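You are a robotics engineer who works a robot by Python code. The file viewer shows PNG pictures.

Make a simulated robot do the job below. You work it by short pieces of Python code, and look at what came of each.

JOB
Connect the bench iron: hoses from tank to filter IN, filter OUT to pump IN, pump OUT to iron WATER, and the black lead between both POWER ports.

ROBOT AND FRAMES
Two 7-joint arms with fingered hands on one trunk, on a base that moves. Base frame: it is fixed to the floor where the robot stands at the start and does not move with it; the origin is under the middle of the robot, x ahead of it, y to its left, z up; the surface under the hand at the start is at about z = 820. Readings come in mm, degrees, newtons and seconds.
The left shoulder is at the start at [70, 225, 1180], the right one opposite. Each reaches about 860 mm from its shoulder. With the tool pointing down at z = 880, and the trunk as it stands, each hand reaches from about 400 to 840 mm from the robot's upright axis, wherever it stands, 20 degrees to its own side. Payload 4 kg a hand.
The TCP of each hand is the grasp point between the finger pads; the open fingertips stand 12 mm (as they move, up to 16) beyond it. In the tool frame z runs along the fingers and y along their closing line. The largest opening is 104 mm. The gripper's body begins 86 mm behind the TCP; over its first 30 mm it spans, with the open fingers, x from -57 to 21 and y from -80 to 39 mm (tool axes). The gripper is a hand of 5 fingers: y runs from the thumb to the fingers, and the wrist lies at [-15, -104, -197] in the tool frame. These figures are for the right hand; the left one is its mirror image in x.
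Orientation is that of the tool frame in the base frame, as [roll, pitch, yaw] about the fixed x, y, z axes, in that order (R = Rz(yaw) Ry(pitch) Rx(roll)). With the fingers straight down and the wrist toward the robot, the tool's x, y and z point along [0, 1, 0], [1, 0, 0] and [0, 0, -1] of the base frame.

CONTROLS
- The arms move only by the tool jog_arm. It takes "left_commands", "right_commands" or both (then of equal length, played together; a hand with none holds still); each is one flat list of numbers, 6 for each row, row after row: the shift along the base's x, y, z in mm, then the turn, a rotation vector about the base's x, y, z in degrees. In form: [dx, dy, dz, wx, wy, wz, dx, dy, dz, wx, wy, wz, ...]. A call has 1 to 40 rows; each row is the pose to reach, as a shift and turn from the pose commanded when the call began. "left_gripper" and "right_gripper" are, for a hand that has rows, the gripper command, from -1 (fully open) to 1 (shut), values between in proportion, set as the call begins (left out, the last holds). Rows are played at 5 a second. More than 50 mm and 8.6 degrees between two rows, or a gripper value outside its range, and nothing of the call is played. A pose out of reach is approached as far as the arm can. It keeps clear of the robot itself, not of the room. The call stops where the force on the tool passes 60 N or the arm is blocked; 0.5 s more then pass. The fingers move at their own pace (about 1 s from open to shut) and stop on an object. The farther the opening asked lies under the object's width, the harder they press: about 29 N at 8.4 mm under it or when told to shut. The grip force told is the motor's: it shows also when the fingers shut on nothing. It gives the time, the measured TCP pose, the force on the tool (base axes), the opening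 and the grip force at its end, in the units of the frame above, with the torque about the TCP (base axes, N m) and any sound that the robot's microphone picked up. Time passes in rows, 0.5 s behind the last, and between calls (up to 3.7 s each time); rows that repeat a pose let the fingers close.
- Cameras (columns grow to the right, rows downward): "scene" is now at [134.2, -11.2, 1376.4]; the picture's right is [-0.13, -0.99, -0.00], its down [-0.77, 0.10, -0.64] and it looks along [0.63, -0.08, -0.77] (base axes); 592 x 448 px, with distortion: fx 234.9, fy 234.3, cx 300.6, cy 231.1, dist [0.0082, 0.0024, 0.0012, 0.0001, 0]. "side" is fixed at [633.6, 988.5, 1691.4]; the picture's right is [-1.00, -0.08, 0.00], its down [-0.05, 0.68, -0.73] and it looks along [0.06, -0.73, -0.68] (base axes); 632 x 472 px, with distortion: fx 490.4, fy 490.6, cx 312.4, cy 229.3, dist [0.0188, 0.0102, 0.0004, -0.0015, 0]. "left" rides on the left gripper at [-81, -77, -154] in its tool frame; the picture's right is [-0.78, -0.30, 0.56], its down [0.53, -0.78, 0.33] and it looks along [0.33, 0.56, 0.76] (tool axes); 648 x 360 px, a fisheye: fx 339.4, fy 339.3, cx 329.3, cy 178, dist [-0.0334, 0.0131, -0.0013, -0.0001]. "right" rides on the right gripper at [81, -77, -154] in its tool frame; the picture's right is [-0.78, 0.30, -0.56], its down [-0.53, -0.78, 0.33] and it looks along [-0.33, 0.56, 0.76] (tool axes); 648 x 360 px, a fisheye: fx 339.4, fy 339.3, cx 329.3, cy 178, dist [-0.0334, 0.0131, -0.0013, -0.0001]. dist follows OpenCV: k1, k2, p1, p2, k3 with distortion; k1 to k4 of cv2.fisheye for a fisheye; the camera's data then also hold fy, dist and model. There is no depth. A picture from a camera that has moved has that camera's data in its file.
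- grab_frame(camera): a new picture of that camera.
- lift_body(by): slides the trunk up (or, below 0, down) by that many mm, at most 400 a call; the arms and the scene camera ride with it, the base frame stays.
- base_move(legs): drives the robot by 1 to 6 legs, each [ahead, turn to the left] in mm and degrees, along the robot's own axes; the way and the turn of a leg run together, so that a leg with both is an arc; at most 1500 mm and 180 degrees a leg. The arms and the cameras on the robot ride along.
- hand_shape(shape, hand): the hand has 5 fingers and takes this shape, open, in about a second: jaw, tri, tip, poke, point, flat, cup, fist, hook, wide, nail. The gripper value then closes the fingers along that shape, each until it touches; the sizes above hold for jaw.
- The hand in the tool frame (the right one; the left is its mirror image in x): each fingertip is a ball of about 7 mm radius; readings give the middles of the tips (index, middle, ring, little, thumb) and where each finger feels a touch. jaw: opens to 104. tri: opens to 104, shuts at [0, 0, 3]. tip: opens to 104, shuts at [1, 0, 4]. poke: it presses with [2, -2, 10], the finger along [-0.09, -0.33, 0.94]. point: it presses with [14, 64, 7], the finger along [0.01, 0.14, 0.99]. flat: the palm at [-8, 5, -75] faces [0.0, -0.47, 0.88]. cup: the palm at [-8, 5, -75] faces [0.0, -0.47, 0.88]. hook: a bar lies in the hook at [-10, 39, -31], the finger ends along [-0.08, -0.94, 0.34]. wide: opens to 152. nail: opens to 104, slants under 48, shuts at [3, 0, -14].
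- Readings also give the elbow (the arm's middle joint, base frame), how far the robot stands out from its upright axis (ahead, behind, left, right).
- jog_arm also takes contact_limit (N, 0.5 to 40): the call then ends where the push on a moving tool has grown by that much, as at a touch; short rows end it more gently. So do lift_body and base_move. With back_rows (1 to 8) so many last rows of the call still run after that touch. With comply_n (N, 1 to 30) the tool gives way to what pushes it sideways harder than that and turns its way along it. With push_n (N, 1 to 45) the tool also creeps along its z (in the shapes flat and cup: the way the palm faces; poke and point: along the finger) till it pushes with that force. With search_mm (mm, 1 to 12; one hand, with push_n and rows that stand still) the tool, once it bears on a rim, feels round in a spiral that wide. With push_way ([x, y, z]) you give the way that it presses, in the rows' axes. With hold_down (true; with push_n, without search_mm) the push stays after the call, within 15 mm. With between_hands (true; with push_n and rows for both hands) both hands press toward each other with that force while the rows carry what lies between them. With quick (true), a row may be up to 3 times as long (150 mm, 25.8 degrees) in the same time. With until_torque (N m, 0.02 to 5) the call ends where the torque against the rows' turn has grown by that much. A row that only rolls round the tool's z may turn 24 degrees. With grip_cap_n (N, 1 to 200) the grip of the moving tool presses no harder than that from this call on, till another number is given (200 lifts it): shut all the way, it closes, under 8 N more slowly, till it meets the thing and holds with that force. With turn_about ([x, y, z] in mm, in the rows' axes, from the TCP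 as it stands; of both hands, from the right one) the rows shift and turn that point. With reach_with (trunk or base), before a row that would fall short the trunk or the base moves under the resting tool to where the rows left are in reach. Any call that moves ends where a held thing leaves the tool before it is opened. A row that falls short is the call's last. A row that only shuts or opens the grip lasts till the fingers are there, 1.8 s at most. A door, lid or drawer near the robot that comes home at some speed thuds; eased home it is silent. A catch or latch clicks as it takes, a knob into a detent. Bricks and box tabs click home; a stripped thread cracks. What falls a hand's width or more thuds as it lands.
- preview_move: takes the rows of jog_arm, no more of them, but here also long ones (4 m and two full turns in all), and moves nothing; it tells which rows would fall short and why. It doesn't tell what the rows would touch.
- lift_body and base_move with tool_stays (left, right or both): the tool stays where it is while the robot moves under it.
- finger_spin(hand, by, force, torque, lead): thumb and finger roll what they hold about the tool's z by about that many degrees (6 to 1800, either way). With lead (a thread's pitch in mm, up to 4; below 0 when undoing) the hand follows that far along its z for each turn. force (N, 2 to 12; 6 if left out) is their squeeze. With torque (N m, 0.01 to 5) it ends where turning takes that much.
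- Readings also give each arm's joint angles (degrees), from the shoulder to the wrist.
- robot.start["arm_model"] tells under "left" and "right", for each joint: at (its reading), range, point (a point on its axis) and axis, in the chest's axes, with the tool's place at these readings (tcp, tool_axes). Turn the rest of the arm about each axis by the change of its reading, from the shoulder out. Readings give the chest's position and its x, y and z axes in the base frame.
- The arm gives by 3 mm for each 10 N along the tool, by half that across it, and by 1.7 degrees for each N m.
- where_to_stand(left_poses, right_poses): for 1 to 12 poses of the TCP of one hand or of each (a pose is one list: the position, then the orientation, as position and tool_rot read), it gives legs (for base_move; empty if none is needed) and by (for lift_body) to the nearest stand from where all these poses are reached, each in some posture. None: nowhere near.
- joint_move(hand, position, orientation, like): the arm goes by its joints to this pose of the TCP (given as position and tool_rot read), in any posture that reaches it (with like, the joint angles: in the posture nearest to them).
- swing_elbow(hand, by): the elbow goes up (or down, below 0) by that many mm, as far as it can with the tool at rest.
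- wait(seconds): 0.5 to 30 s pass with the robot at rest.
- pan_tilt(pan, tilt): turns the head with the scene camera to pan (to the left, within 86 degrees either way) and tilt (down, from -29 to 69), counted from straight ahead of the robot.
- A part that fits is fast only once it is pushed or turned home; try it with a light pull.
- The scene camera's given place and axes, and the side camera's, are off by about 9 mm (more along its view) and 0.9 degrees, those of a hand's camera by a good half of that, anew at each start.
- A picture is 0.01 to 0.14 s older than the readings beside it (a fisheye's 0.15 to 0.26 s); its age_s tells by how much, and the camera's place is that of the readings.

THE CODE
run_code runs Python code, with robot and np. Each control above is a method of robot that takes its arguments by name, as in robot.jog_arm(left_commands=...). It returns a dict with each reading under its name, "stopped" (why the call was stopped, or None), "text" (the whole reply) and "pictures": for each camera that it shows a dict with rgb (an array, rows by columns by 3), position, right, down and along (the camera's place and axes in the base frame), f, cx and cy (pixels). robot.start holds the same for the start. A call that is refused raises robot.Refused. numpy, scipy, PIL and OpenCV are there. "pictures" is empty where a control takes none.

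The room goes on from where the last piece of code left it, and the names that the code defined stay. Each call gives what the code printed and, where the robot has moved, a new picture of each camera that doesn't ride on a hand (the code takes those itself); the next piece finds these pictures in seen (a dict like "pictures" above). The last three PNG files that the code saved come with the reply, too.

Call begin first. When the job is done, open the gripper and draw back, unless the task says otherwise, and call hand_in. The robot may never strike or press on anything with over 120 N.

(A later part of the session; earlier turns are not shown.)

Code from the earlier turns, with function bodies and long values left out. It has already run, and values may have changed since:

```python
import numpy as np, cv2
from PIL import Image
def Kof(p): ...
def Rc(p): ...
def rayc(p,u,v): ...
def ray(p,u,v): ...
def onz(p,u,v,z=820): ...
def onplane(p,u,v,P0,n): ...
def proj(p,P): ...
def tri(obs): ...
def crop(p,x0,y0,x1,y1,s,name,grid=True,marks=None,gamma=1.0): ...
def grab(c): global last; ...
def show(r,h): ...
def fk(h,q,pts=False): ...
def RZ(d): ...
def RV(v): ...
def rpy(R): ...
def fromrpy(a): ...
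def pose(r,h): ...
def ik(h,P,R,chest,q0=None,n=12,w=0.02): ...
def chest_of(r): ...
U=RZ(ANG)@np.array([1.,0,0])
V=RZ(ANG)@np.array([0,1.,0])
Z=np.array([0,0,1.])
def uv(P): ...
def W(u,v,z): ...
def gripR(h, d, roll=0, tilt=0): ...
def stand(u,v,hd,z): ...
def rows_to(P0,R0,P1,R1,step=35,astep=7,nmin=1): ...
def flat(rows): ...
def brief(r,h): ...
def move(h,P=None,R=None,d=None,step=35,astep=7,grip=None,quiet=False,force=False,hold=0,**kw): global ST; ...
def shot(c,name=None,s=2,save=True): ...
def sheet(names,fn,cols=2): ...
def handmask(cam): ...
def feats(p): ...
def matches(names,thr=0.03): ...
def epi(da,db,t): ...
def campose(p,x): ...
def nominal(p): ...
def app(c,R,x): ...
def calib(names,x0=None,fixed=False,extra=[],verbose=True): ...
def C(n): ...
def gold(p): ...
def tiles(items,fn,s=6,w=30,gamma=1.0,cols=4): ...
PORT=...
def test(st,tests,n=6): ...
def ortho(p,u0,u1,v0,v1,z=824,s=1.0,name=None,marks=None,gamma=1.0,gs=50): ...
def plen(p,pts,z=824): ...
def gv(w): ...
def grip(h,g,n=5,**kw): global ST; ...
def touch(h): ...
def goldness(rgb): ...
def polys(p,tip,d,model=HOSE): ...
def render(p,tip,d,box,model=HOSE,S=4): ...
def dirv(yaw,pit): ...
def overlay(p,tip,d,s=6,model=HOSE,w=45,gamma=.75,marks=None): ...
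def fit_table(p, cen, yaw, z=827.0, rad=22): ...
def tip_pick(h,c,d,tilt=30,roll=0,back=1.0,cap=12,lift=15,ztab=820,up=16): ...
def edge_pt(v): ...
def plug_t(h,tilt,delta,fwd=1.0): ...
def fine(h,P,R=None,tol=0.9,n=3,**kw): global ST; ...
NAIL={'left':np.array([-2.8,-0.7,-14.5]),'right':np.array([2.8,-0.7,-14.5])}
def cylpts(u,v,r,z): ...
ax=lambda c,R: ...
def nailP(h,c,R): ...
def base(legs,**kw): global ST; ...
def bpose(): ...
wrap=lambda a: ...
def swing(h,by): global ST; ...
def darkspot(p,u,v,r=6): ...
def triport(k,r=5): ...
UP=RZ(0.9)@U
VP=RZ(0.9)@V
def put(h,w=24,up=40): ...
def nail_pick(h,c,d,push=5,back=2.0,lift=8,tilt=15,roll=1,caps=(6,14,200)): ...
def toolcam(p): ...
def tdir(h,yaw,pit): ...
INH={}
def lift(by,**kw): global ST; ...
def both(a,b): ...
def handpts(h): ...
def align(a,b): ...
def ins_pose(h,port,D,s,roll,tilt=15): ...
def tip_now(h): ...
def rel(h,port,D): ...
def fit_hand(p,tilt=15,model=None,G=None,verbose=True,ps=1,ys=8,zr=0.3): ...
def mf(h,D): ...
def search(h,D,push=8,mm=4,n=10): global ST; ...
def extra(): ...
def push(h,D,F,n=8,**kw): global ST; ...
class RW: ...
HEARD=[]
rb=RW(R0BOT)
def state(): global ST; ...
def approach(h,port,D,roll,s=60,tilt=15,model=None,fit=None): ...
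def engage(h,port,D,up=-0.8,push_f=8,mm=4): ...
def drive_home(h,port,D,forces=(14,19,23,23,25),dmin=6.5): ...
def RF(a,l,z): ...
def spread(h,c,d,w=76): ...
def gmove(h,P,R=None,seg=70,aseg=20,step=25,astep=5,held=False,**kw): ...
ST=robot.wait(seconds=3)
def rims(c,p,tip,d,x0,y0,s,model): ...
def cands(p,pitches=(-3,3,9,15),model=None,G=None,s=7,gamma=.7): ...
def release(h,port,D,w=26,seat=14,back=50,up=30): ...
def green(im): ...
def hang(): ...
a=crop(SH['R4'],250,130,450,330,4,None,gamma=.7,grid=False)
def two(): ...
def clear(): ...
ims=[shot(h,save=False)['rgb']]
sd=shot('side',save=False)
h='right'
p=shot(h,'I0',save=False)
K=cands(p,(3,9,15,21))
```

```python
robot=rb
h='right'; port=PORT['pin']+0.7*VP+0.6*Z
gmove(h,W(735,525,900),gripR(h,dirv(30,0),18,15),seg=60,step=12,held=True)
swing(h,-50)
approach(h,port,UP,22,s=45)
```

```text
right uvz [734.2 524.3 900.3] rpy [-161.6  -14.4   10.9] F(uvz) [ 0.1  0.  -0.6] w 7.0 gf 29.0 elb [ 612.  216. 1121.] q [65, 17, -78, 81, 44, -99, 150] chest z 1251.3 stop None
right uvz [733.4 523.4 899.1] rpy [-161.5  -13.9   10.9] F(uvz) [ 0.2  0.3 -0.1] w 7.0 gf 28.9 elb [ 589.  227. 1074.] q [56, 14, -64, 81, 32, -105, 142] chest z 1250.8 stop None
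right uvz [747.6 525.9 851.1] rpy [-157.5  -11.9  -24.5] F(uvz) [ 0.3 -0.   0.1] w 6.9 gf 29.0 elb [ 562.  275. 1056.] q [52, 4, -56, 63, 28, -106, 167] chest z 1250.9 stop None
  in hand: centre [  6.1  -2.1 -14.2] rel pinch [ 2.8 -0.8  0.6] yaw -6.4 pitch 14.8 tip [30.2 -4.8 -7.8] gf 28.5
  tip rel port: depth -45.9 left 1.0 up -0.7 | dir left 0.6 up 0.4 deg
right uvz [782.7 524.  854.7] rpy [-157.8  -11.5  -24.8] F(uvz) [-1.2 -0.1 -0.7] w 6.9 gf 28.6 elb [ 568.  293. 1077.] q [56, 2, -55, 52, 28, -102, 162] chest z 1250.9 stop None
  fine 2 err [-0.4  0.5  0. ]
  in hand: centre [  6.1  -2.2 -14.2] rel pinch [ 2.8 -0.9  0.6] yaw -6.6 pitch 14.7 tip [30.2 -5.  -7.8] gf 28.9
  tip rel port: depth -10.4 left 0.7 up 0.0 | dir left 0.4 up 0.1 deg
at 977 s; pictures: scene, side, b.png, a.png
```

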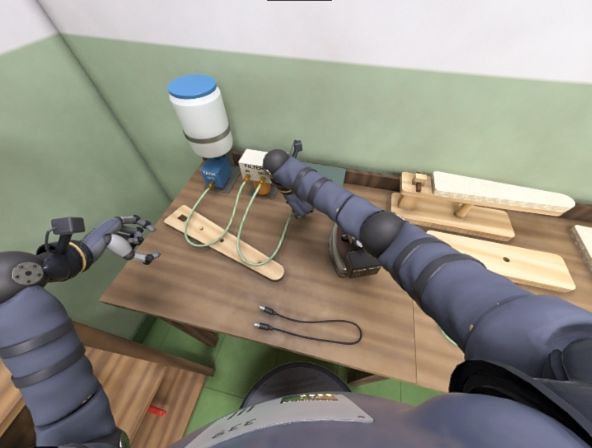

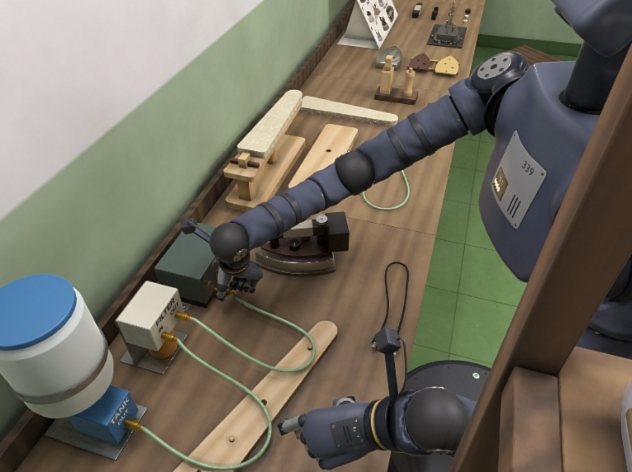

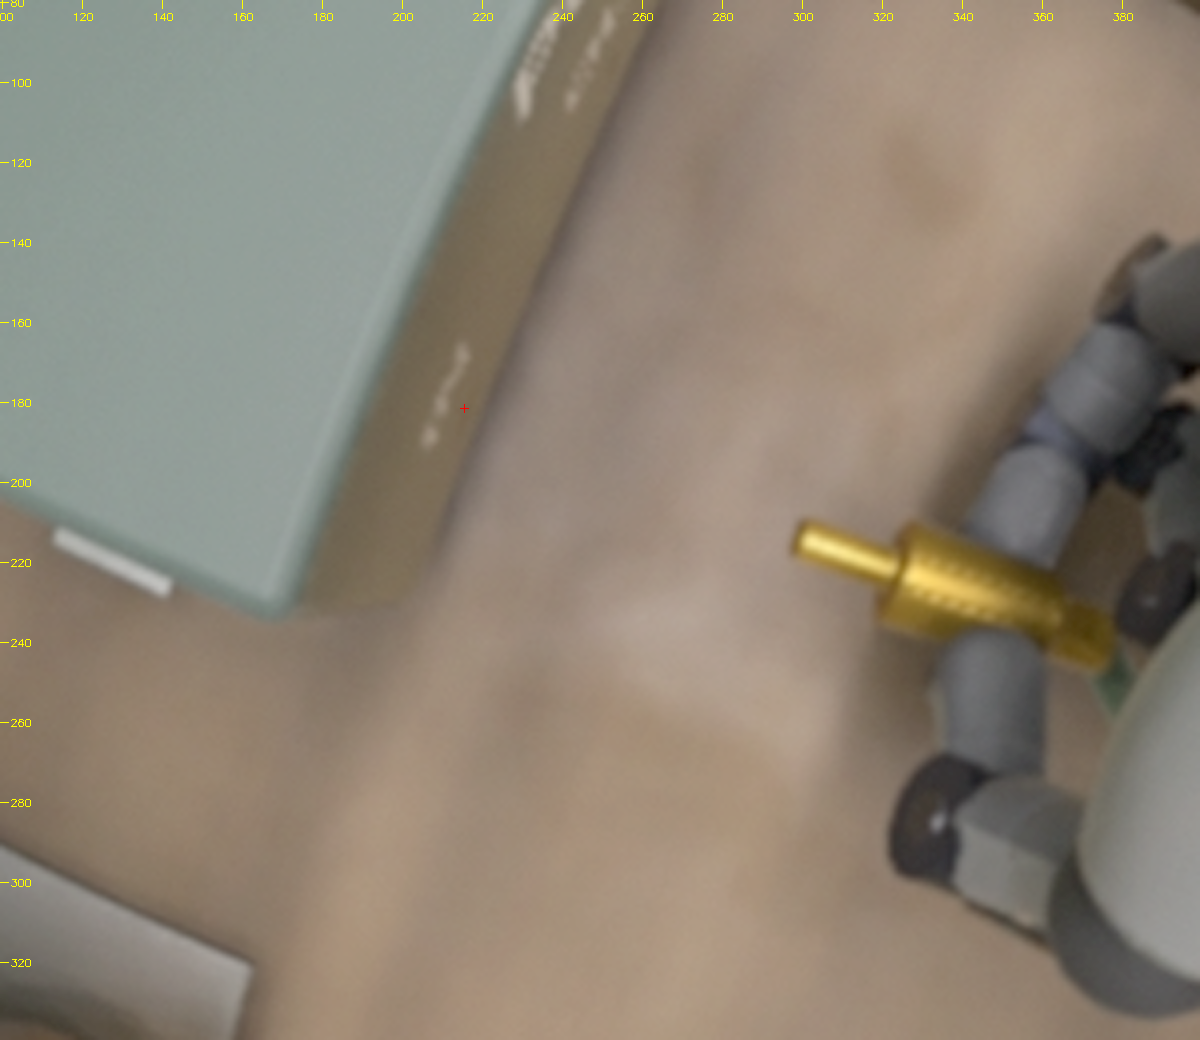

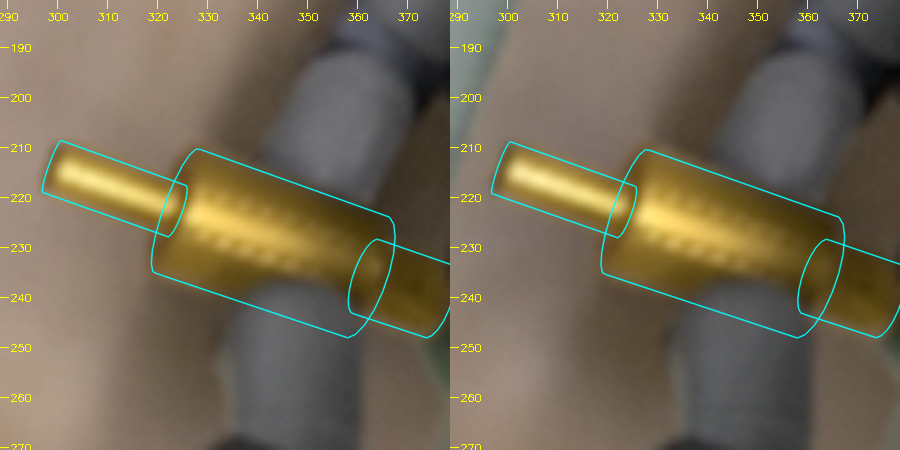

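```python
robot=rb
h='right'
e=engage(h,port,UP,up=-0.3)
```

```text
tip rel port: depth -10.4 left 0.7 up 0.0 | dir left 0.4 up 0.1 deg
  tip rel port: depth -2.8 left -0.9 up 1.3 | dir left 0.4 up 0.1 deg
  tip rel port: depth -3.5 left -1.6 up -0.7 | dir left 0.4 up 0.1 deg
  tip rel port: depth -4.6 left 0.1 up 0.6 | dir left 0.4 up 0.1 deg
right uvz [797.6 526.1 851.6] rpy [-157.8  -11.5  -24.9] F(uvz) [-1.  -0.7  0. ] w 6.9 gf 29.0 elb [ 569.  302. 1087.] q [58, 0, -54, 46, 27, -99, 159] chest z 1250.9 stop stopped in row 10 (right hand): the force on the tool changed by as much as was asked; the commanded pose now lies on the row's line, as far along as the tool got
  tip rel port: depth 4.3 left 0.4 up -0.5 | dir left 0.3 up 0.2 deg
  force along -1.0 left -0.6 up 0.0 | sound None []
right uvz [803.5 526.6 854. ] rpy [-157.6  -12.4  -25.2] F(uvz) [-2.1  1.6 -3.4] w 6.4 gf 29.0 elb [ 568.  302. 1086.] q [58, 0, -52, 45, 25, -98, 159] chest z 1250.9 stop None
  tips [2.6, 9.7, -12.8] [1.9, -12.5, -14.6] touch [[2.9, 6.1, -13.1], None, None, None, [3.5, -8.1, -14.7]]
clock: 999.6
the right tool went since the first touch: [1.9, -1.1, 1.9]
  tip rel port: depth 9.9 left 0.7 up 2.4 | dir left 0.0 up 1.1 deg
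  force along -5.2 left -1.0 up -0.1 | sound None []
at 1000 s; pictures: scene, side, a.png
```

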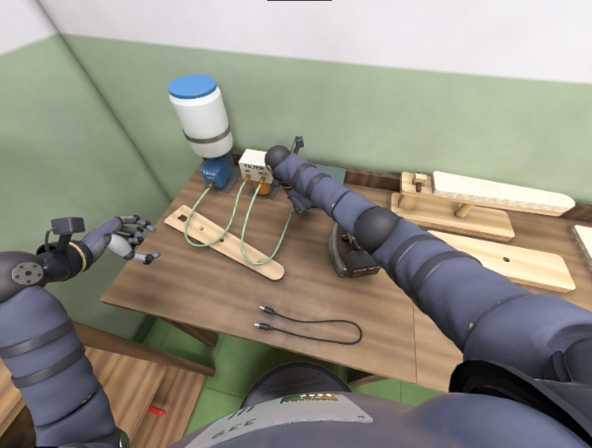

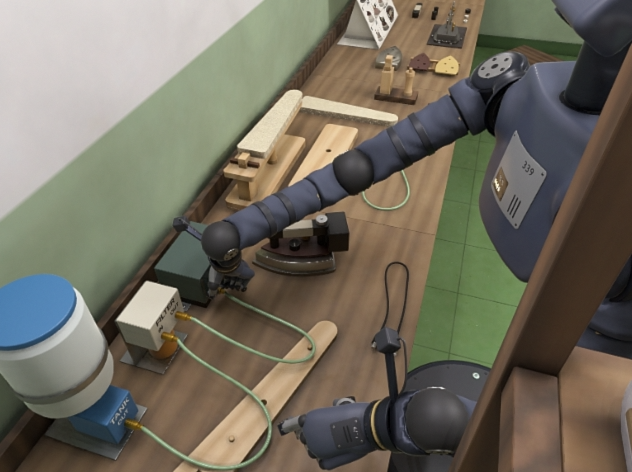

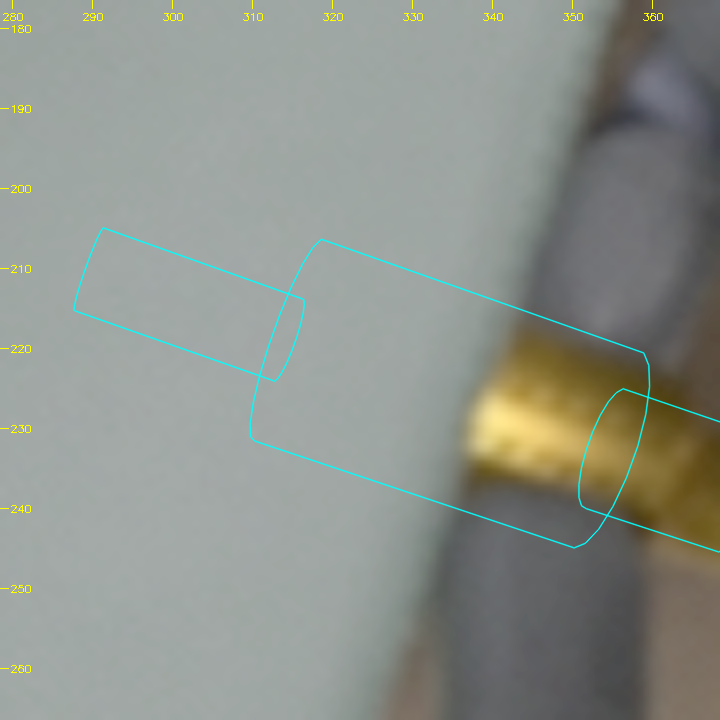

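```python
robot=rb
h='right'
move(h,d=-1.8*Z,step=1,hold=2); rel(h,port,UP); mf(h,UP)
ok=drive_home(h,port,UP); print(ok,HEARD[-2:])
push(h,UP,1); rel(h,port,UP)
```

```text
right uvz [804.2 527.4 852.7] rpy [-157.6  -12.4  -25.2] F(uvz) [-2.9  0.2 -1.4] w 6.3 gf 29.2 elb [ 569.  304. 1085.] q [58, 0, -52, 44, 25, -98, 159] chest z 1250.9 stop None
  tip rel port: depth 10.6 left 1.5 up 1.1 | dir left 0.0 up 1.1 deg
  force along -3.3 left 0.3 up -0.7 | sound None []
right uvz [804.8 527.3 852.2] rpy [-157.6  -12.4  -25.5] F(uvz) [-7.9 -0.3 -0.4] w 6.3 gf 29.0 elb [ 569.  305. 1086.] q [58, -1, -52, 44, 25, -98, 158] chest z 1251.1 stop None
  tips [2.6, 9.7, -12.8] [1.5, -13.1, -16.0] touch [[3.4, 5.8, -13.0], None, None, None, [2.0, -7.4, -16.1]]

  tip rel port: depth 11.1 left 1.2 up 0.6 | dir left -0.3 up 1.1 deg
  >> HEARD snap at 1004.6
right uvz [809.8 526.9 851.5] rpy [-157.6  -12.4  -25.5] F(uvz) [-11.1  -1.3  -1. ] w 6.3 gf 29.5 elb [ 570.  309. 1090.] q [59, -1, -52, 42, 25, -97, 158] chest z 1251.1 stop None
  tips [2.6, 9.7, -12.8] [-0.2, -12.4, -15.6] touch [[3.4, 5.4, -12.0], None, None, None, [1.2, -7.8, -15.0]]
heard: snap
  tip rel port: depth 16.2 left 0.8 up -0.1 | dir left -0.3 up 1.1 deg
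True [(735.5, 'snap'), (1004.6, 'snap')]
right uvz [808.2 526.1 852. ] rpy [-157.5  -12.5  -25.4] F(uvz) [-1.8  1.7 -0.8] w 6.4 gf 28.4 elb [ 569.  306. 1090.] q [58, -1, -52, 43, 25, -97, 158] chest z 1251.7 stop None
  tips [2.6, 9.7, -12.8] [0.8, -13.2, -15.9] touch [[3.1, 5.8, -13.3], None, None, None, [2.2, -7.4, -14.5]]

  tip rel port: depth 14.5 left 0.0 up 0.4 | dir left -0.2 up 1.2 deg
at 1007 s; pictures: scene, side
```

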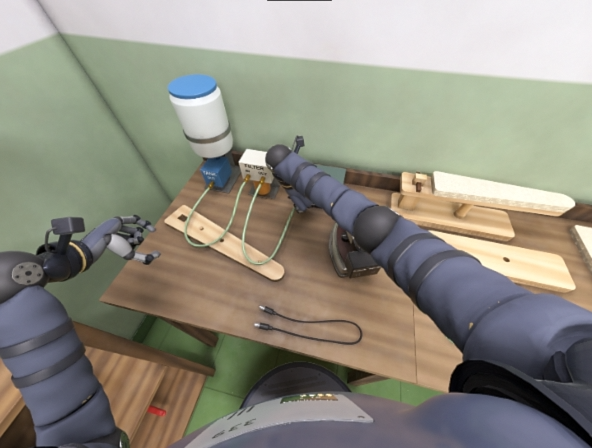

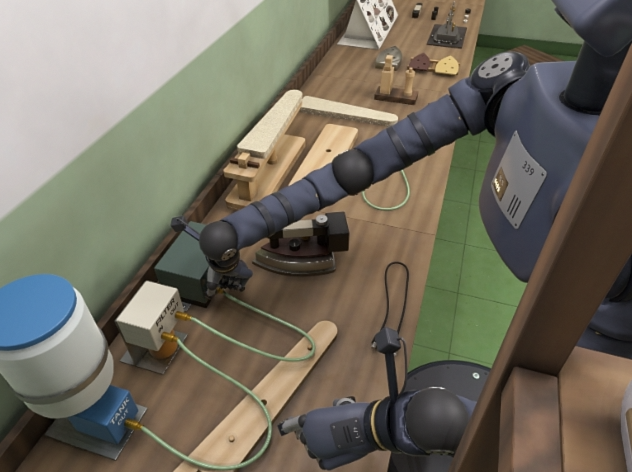

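```python
robot=rb
h='right'
release(h,port,UP,w=28,back=40,up=30)
gmove(h,W(730,510,930),gripR(h,dirv(45,0),10,20))
p=shot(h,'R8',save=False)
Image.fromarray(cv2.resize(p['rgb'],None,fx=2,fy=2,interpolation=cv2.INTER_CUBIC)).save('b.png')
Image.fromarray(overlay(C(p),port+15*UP,UP,s=8,w=45,gamma=.7)).save('a.png')
```

```text
right uvz [809.4 526.1 852.3] rpy [-157.6  -12.3  -25.6] F(uvz) [-14.1  -0.2  -1.1] w 6.2 gf 29.6 elb [ 568.  311. 1096.] q [59, -2, -52, 41, 25, -96, 157] chest z 1251.4 stop None
  tips [2.6, 9.7, -12.8] [-0.4, -11.6, -16.1] touch [[3.4, 7.0, -13.2], None, None, None, [1.2, -7.7, -15.3]]

  tip rel port: depth 15.8 left -0.1 up 0.6 | dir left -0.4 up 1.0 deg
right uvz [808.7 525.5 850.8] rpy [-157.6  -12.5  -25.4] F(uvz) [-1.5  2.3 -0.9] w 6.4 gf 28.8 elb [ 570.  306. 1087.] q [58, -1, -52, 43, 24, -97, 158] chest z 1251.6 stop None
  tips [2.6, 9.7, -12.8] [1.2, -13.6, -15.4] touch [[3.3, 5.7, -12.7], None, None, None, [1.9, -8.2, -15.1]]

right uvz [808.1 526.6 852.6] rpy [-157.6  -12.4  -25.4] F(uvz) [2.  1.  0.7] w 6.3 gf 29.2 elb [ 567.  308. 1087.] q [58, -1, -52, 43, 24, -98, 158] chest z 1251.8 stop stopped in row 5 (right hand): the force on the tool changed by as much as was asked; the commanded pose now lies on the row's line, as far along as the tool got
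  tip rel port: depth 14.4 left 0.5 up 1.0 | dir left -0.2 up 1.1 deg
  force along 3.0 left 1.2 up 0.5 | sound None []
right uvz [808.  524.7 852.8] rpy [-157.5  -12.4  -25.4] F(uvz) [0.1 0.3 0. ] w 29.2 gf 0.0 elb [ 569.  307. 1088.] q [58, -1, -52, 43, 24, -98, 158] chest z 1251.8 stop None
  tips [[2.0, 21.1, -14.0], [-9.6, -3.6, -47.0]] [1.9, -21.7, -15.2] touch None
right uvz [802.5 517.6 870.9] rpy [-157.6  -12.4  -25.4] F(uvz) [ 0.2 -0.5  0.7] w 29.2 gf 0.1 elb [ 572.  293. 1085.] q [57, 2, -51, 51, 25, -102, 159] chest z 1251.5 stop None
right uvz [762.  518.6 899.9] rpy [-157.5  -12.5  -25.4] F(uvz) [0.5 0.1 0.2] w 29.2 gf 0.0 elb [ 568.  277. 1067.] q [54, 4, -50, 66, 25, -113, 164] chest z 1251.5 stop None
right uvz [728.8 510.9 930. ] rpy [-169.2  -19.7   26.8] F(uvz) [0.1 0.4 1.1] w 29.2 gf 0.1 elb [ 593.  197. 1074.] q [55, 19, -66, 94, 24, -106, 133] chest z 1251.9 stop None
at 1022 s; pictures: scene, side, b.png, a.png
```

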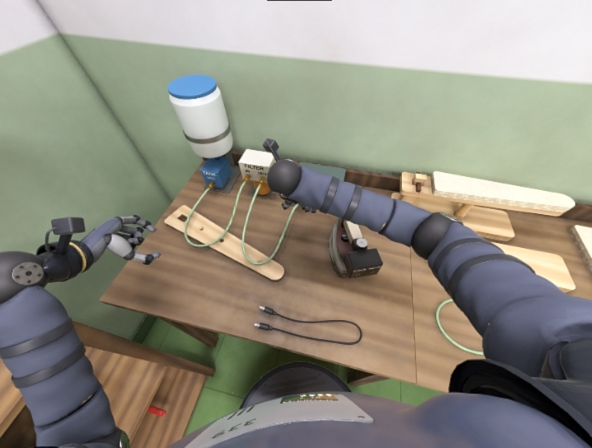

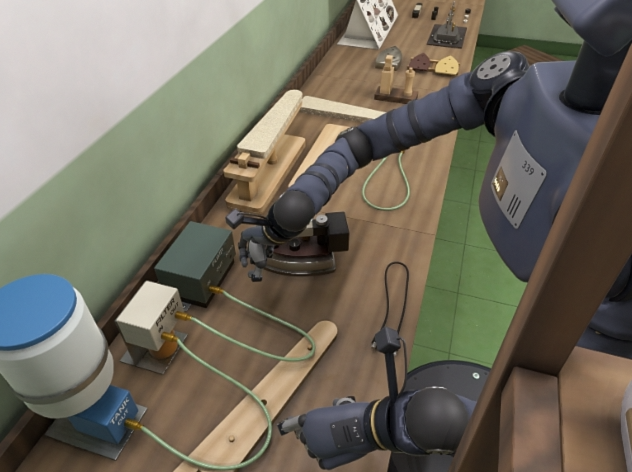

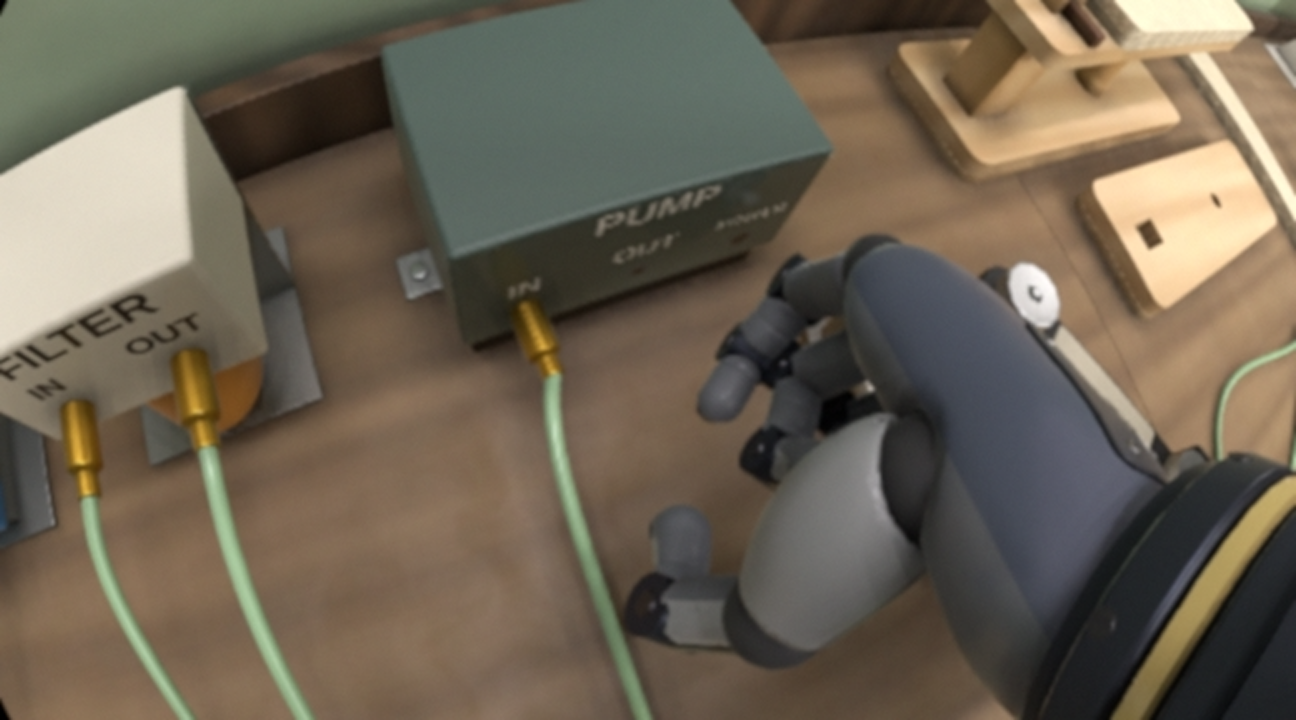

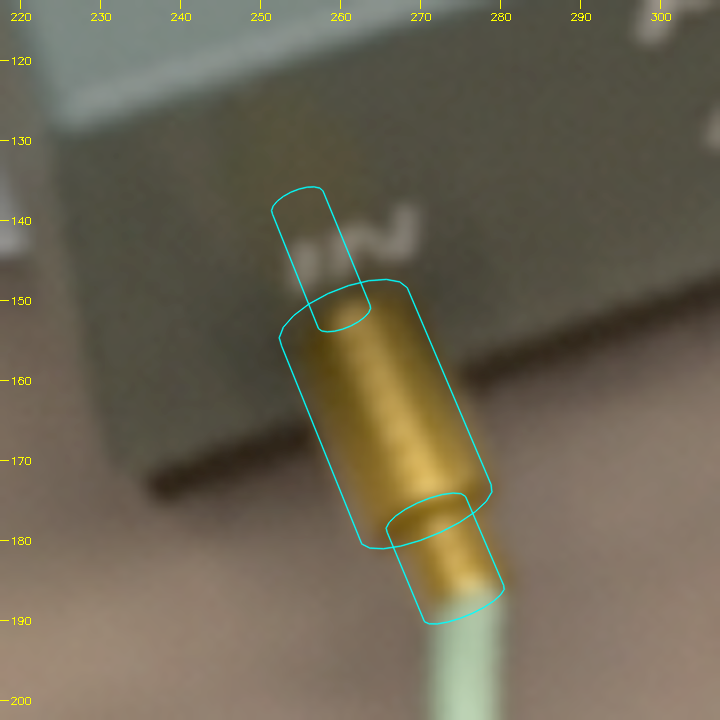

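```python
robot=rb
INH['left']=(np.array([-30.2,-0.7,-7.8]),tdir('left',0,15))
def pk(h,u,v,yaw,t=15,z=827):
    Rg=gripR(h,dirv(yaw,0),0,t); return W(u,v,z)-Rg@NAIL[h],Rg
T=[('pick','left',*pk('left',595,-212,-90)),('spread','left',*pk('left',555,-212,-90,0))]
for st in [(162,353,-60,1300),(162,353,-75,1300),(120,335,-60,1300),(120,200,-45,1300)]: test(st,T,n=4)
T=[('pout0','left',*ins_pose('left',PORT['pout'],UP,-14,0)),('pout-8','left',*ins_pose('left',PORT['pout'],UP,-14,-8)),('pout10','left',*ins_pose('left',PORT['pout'],UP,-14,10))]
for st in [(162,353,-12,1300),(162,353,0,1300),(162,353,12,1300),(120,335,-12,1330)]: test(st,T,n=4)
```

```text
(162, 353, -60, 1300)
pick left [([51, -14, -20, 20, -35, -59, 104], 0, 9, [445.0, 138.0, 1113.0]), ([53, -23, 39, 18, -89, -50, 100], 1, 0, [418.0, 124.0, 1128.0])]
spread left [([58, -20, -30, 7, -23, -65, 101], 20, 3, [423.0, 110.0, 1153.0]), ([58, -21, -5, 7, 133, 64, -80], 20, 2, [423.0, 110.0, 1154.0])]
(162, 353, -75, 1300)
pick left [([33, 4, -15, 56, -26, -73, 97], 0, 27, [463.0, 160.0, 1033.0]), ([33, -11, 15, 56, 129, 63, -96], 0, 12, [389.0, 143.0, 1037.0])]
spread left [([43, -1, -23, 41, -22, -84, 95], 0, 22, [448.0, 110.0, 1072.0]), ([45, -20, 33, 41, 106, 69, -99], 0, 3, [360.0, 92.0, 1089.0])]
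(120, 335, -60, 1300)
pick left [([47, -10, -15, 29, -35, -59, 97], 0, 13, [420.0, 140.0, 1091.0]), ([48, -21, 29, 29, 107, 50, -91], 0, 2, [379.0, 123.0, 1104.0])]
spread left [([59, -16, -30, 7, -21, -64, 98], 12, 5, [402.0, 96.0, 1152.0]), ([58, -18, 5, 7, 124, 63, -84], 12, 5, [402.0, 96.0, 1152.0])]
(120, 200, -45, 1300)
pick left [([25, -17, -14, 61, -40, -63, 78], 0, 6, [363.0, 134.0, 1022.0]), ([24, -18, -12, 61, 139, 62, -103], 0, 5, [358.0, 132.0, 1023.0])]
spread left [([31, -20, -22, 51, -41, -78, 79], 0, 3, [368.0, 103.0, 1045.0]), ([30, -23, -15, 51, 133, 76, -104], 0, 0, [352.0, 98.0, 1048.0])]
(162, 353, -12, 1300)
pout0 left [([33, -4, -11, 62, -37, -97, 116], 0, 18, [461.0, 490.0, 1034.0]), ([35, -23, 23, 62, 110, 81, -76], 0, 0, [437.0, 400.0, 1058.0])]
pout-8 left [([32, 1, -14, 67, -24, -98, 117], 0, 17, [462.0, 518.0, 1029.0]), ([33, -20, 19, 67, 123, 84, -79], 0, 3, [435.0, 416.0, 1047.0])]
pout10 left [([35, -8, -10, 53, -50, -96, 117], 0, 15, [464.0, 466.0, 1044.0]), ([36, -23, 22, 53, 100, 82, -70], 0, 0, [444.0, 398.0, 1064.0])]
(162, 353, 0, 1300)
pout0 left [([43, -16, -14, 41, -41, -89, 120], 0, 7, [459.0, 480.0, 1081.0]), ([42, -23, 4, 41, 121, 84, -65], 0, 0, [450.0, 450.0, 1087.0])]
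pout-8 left [([40, -15, -12, 48, -35, -88, 116], 0, 8, [451.0, 490.0, 1069.0]), ([40, -23, 7, 48, 126, 82, -70], 0, 0, [441.0, 451.0, 1078.0])]
pout10 left [([49, -18, -23, 25, -41, -90, 128], 0, 5, [480.0, 468.0, 1111.0]), ([48, -23, 1, 25, 115, 85, -55], 0, 0, [472.0, 449.0, 1113.0])]
(162, 353, 12, 1300)
pout0 left [([62, -23, -87, 15, 29, -78, 136], 13, 0, [470.0, 498.0, 1161.0]), ([66, -23, 126, 2, -164, -63, 117], 70, 0, [479.0, 534.0, 1162.0])]
pout-8 left [([62, -23, -72, 12, 22, -75, 132], 3, 0, [472.0, 499.0, 1165.0]), ([66, -23, 131, 2, -164, -63, 117], 52, 0, [480.0, 533.0, 1164.0])]
pout10 left [([60, -23, -89, 18, 22, -83, 138], 27, 0, [465.0, 497.0, 1152.0]), ([65, -23, 119, 2, -164, -63, 118], 92, 0, [477.0, 535.0, 1158.0])]
(120, 335, -12, 1330)
pout0 left [([42, -3, -10, 41, -35, -86, 121], 0, 20, [459.0, 473.0, 1097.0]), ([44, -16, 28, 41, 109, 75, -68], 0, 7, [446.0, 411.0, 1111.0])]
pout-8 left [([39, -2, -6, 48, -30, -85, 117], 0, 21, [450.0, 482.0, 1086.0]), ([43, -19, 36, 48, 112, 71, -76], 0, 4, [440.0, 401.0, 1111.0])]
pout10 left [([48, -5, -16, 26, -39, -86, 128], 0, 18, [477.0, 454.0, 1123.0]), ([47, -12, 12, 26, -68, -81, 124], 0, 11, [468.0, 428.0, 1125.0])]
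at 1022 s; pictures: none, as the robot has not moved
```

```python
robot=rb
lift(90)
h='right'
gmove(h,W(650,380,1090),gripR(h,dirv(80,0),0,30),seg=80)
gmove(h,W(600,250,1100),gripR(h,dirv(100,0),0,30),seg=80)
robot.pan_tilt(pan=-85,tilt=40); a=shot('scene',save=False)
Image.fromarray(cv2.resize(a['rgb'],None,fx=2,fy=2,interpolation=cv2.INTER_CUBIC)).save('a.png')
state(); brief(ST,'left'); print([ (k,ST[k]) for k in ST if 'stand' in k])
```

```text
chest z 1338.5 stop None w 60.1 29.2
right uvz [ 647.7  380.  1090. ] rpy [179.8 -30.3  65.6] F(uvz) [ 0.1  0.4 -0.9] w 29.2 gf 0.0 elb [ 554.  -23. 1224.] q [48, 59, -66, 140, 22, -84, 118] chest z 1340.6 stop None
right uvz [ 649.2  380.6 1088.7] rpy [-179.9  -30.1   65.5] F(uvz) [-0.3 -0.4 -0.3] w 29.2 gf 0.0 elb [ 518.   -4. 1156.] q [28, 51, -43, 140, 19, -89, 104] chest z 1341.2 stop None
PREVIEW: right hand would fall short: row 2, 3 (row 2: joint 4 at its end (1 is at the shoulder); short by 10.0 mm and 1.0 degrees; the last pose is in reach with the trunk moved by 50.0 mm; with reach_with the robot looks for a place from which the rows are in reach)
Traceback (most recent call last):
  File "code138", line 5, in <module>
    gmove(h,W(600,250,1100),gripR(h,dirv(100,0),0,30),seg=80)
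    ~~~~~^^^^^^^^^^^^^^^^^^^^^^^^^^^^^^^^^^^^^^^^^^^^^^^^^^^^
  File "code89", line 12, in gmove
    move(h,P0+(P-P0)*t,RV(rv*t)@R0,step=step,astep=astep,quiet=i<n-1,**kw)
    ~~~~^^^^^^^^^^^^^^^^^^^^^^^^^^^^^^^^^^^^^^^^^^^^^^^^^^^^^^^^^^^^^^^^^^
  File "code8", line 15, in move
    print('PREVIEW:',pv['text'].split('\n')[0]); raise RuntimeError('preview short')
                                                 ^^^^^^^^^^^^^^^^^^^^^^^^^^^^^^^^^^^
RuntimeError: preview short
at 1028 s; pictures: scene, side
```

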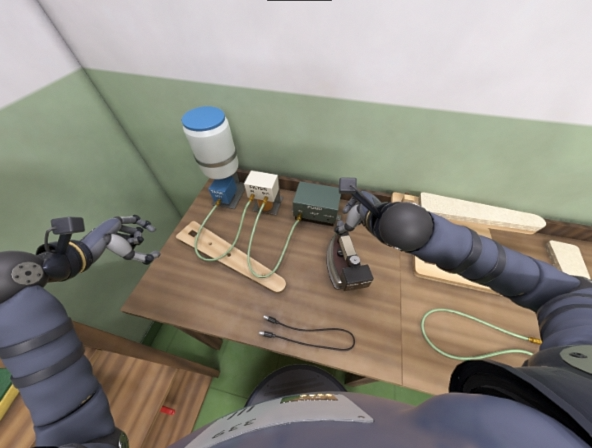

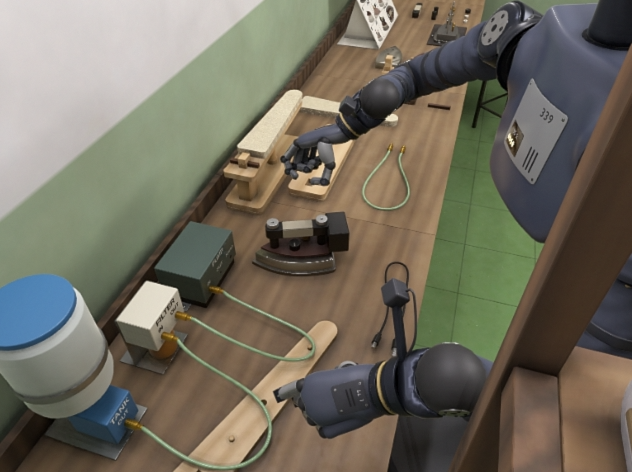

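```python
robot=rb
robot.pan_tilt(pan=-85,tilt=35); a=shot('scene',save=False)
Image.fromarray(cv2.resize(a['rgb'],None,fx=2,fy=2,interpolation=cv2.INTER_CUBIC)).save('a.png')
state(); brief(ST,'left'); brief(ST,'right'); print([ (k,ST[k]) for k in ST if 'stand' in k])
```

```text
left uvz [ 491.8  778.5 1078.9] rpy [-180.    37.9  115.7] F(uvz) [-0.   0.5 -0.1] w 60.1 gf 0.0 elb [ 126.  680. 1023.] q [2, 14, 21, 128, 41, -88, 30] chest z 1341.2 stop None
right uvz [ 649.6  380.8 1088.7] rpy [-179.9  -30.2   65.5] F(uvz) [0.4 0.2 0.7] w 29.2 gf 0.0 elb [ 518.   -4. 1156.] q [28, 51, -43, 140, 19, -89, 104] chest z 1341.2 stop None
[('stands out', [531.0, 270.0, 407.0, 548.0])]
at 1031 s; pictures: scene, side, a.png
```

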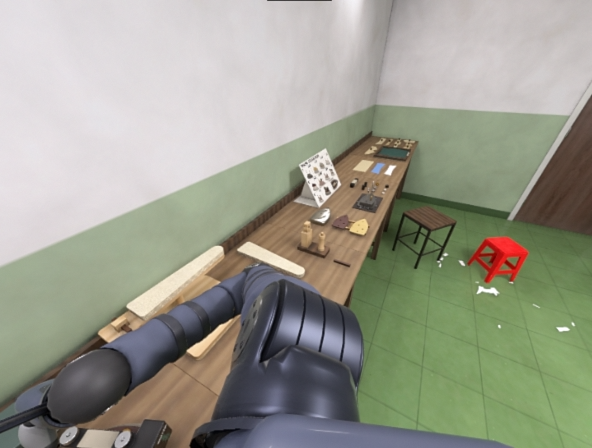

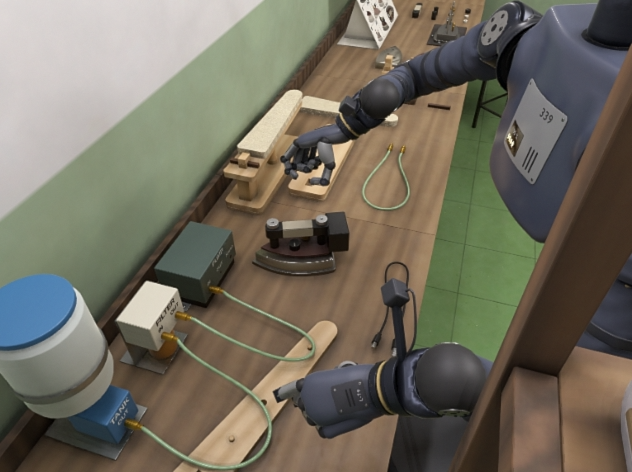

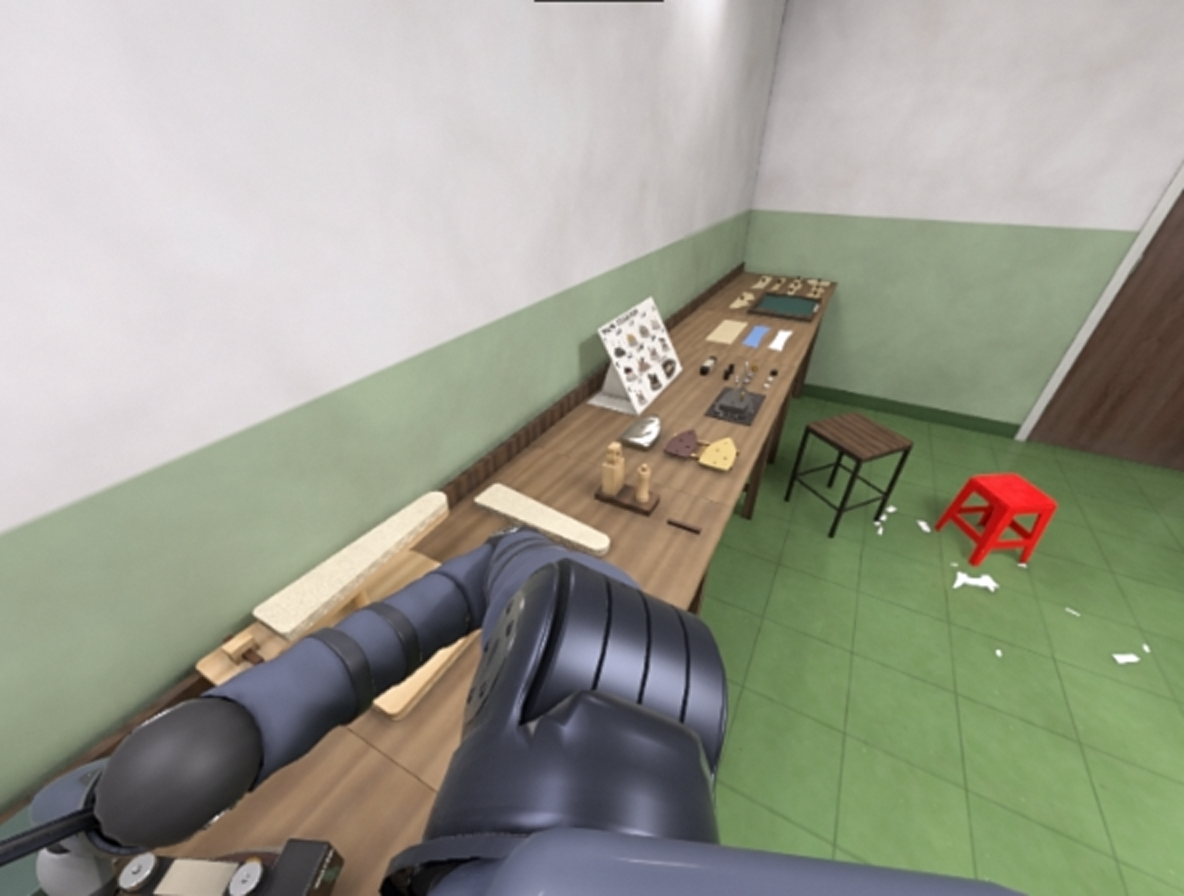

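```python
robot=rb
base([[0,-50]]); a=shot('scene',save=False)
Image.fromarray(cv2.resize(a['rgb'],None,fx=2,fy=2,interpolation=cv2.INTER_CUBIC)).save('a.png')
brief(ST,'left'); brief(ST,'right')
```

```text
base uv [164.  358.4] heading -27.3 stop None
left uvz [ 698.1  369.8 1078.9] rpy [-180.    37.9   65.2] F(uvz) [0.1 0.7 0.3] w 60.1 gf 0.1 elb [ 395.  583. 1026.] q [2, 14, 21, 128, 41, -88, 30] chest z 1340.5 stop None
right uvz [ 491.9   -6.  1088.8] rpy [-180.   -30.1   14.9] F(uvz) [ 0.2 -0.3 -0.3] w 29.2 gf 0.1 elb [ 109. -152. 1155.] q [28, 51, -43, 140, 19, -89, 104] chest z 1340.5 stop None
at 1034 s; pictures: scene, side, a.png
```

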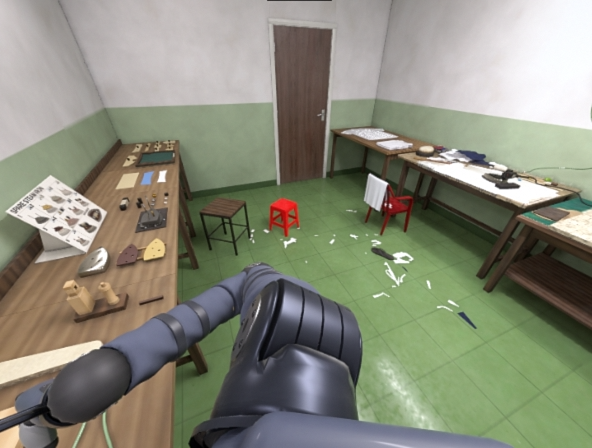

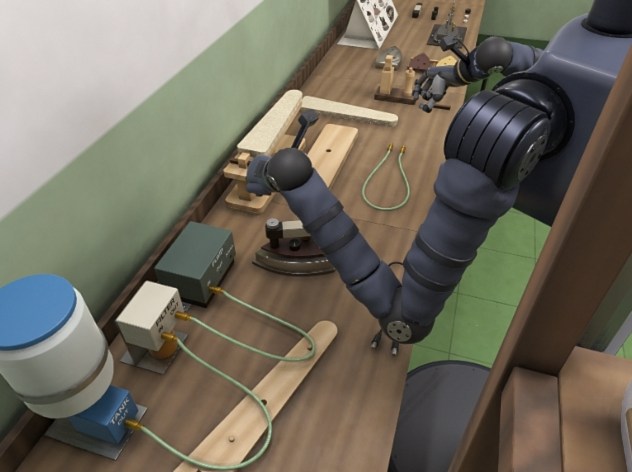

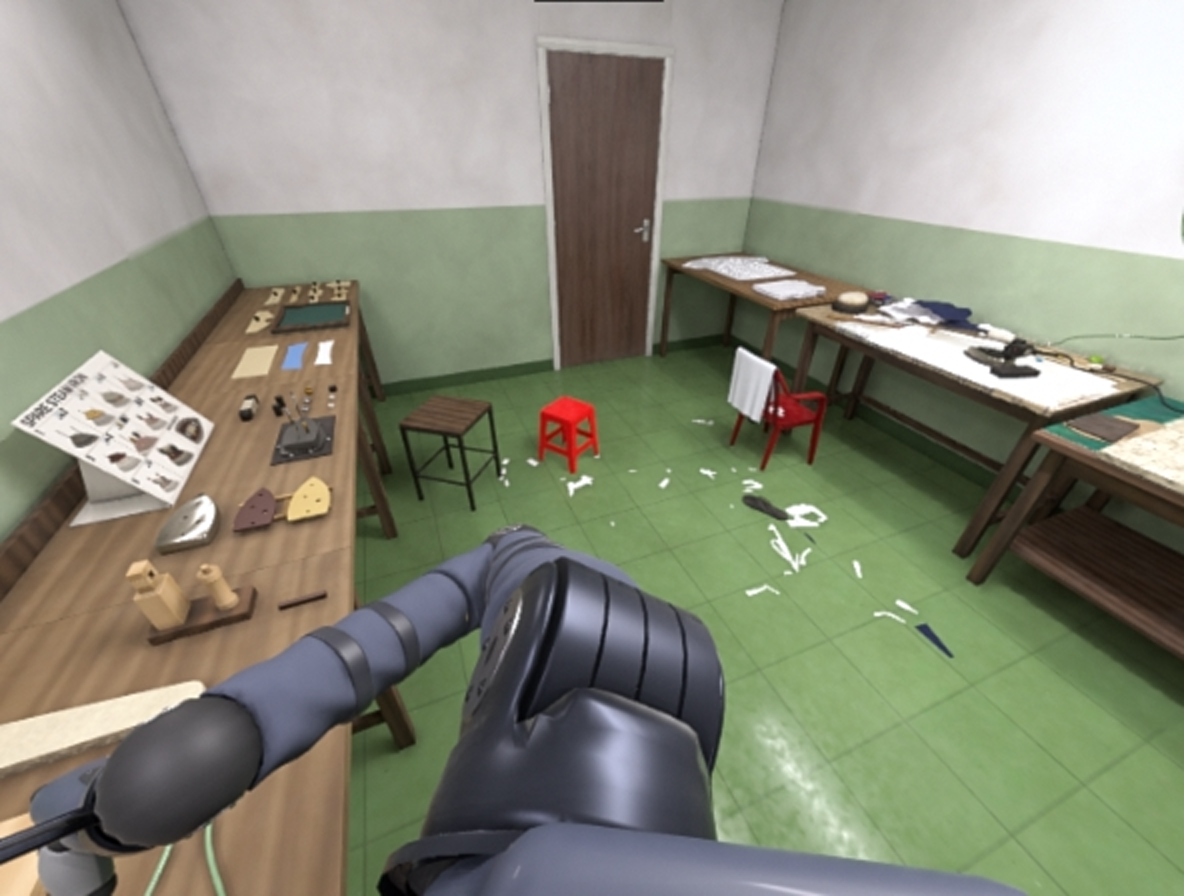

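```python
robot=rb
base([[0,-48]]); robot.pan_tilt(pan=20,tilt=55); state()
h='left'
brief(ST,h)
robot.hand_shape(shape='tip',hand='left'); state()
gmove(h,W(550,-120,1020),gripR(h,dirv(-90,0),0,15),seg=80)
gmove(h,W(555,-190,890),gripR(h,dirv(-90,0),0,5),seg=80)
p=shot(h,'L3',save=False)
Image.fromarray(cv2.resize(p['rgb'],None,fx=2,fy=2,interpolation=cv2.INTER_CUBIC)).save('a.png')
ortho(C(p),460,680,-320,-100,z=827,s=4,name='b.png',gamma=.8,gs=20)
```

```text
base uv [161.6 353. ] heading -75.9 stop None
left uvz [ 526.6  -42.2 1078.8] rpy [-180.    37.9   16.4] F(uvz) [ 0.4 -0.2 -0.2] w 60.1 gf 0.1 elb [ 486.  332. 1028.] q [2, 14, 21, 128, 41, -88, 30] chest z 1340.5 stop None
left uvz [ 550.3 -120.6 1019.1] rpy [179.9  15.   75.5] F(uvz) [ 0.5  0.1 -0.1] w 94.7 gf 0.1 elb [ 479.  212. 1049.] q [23, 10, -17, 105, -23, -110, 84] chest z 1339.6 stop None
left uvz [ 553.1 -192.5  890.2] rpy [-179.6    4.8   75.5] F(uvz) [0.3 0.4 0.1] w 94.8 gf 0.1 elb [ 453.  148. 1077.] q [34, 3, -18, 63, -25, -91, 91] chest z 1339.6 stop None
at 1050 s; pictures: scene, side, a.png, b.png
```

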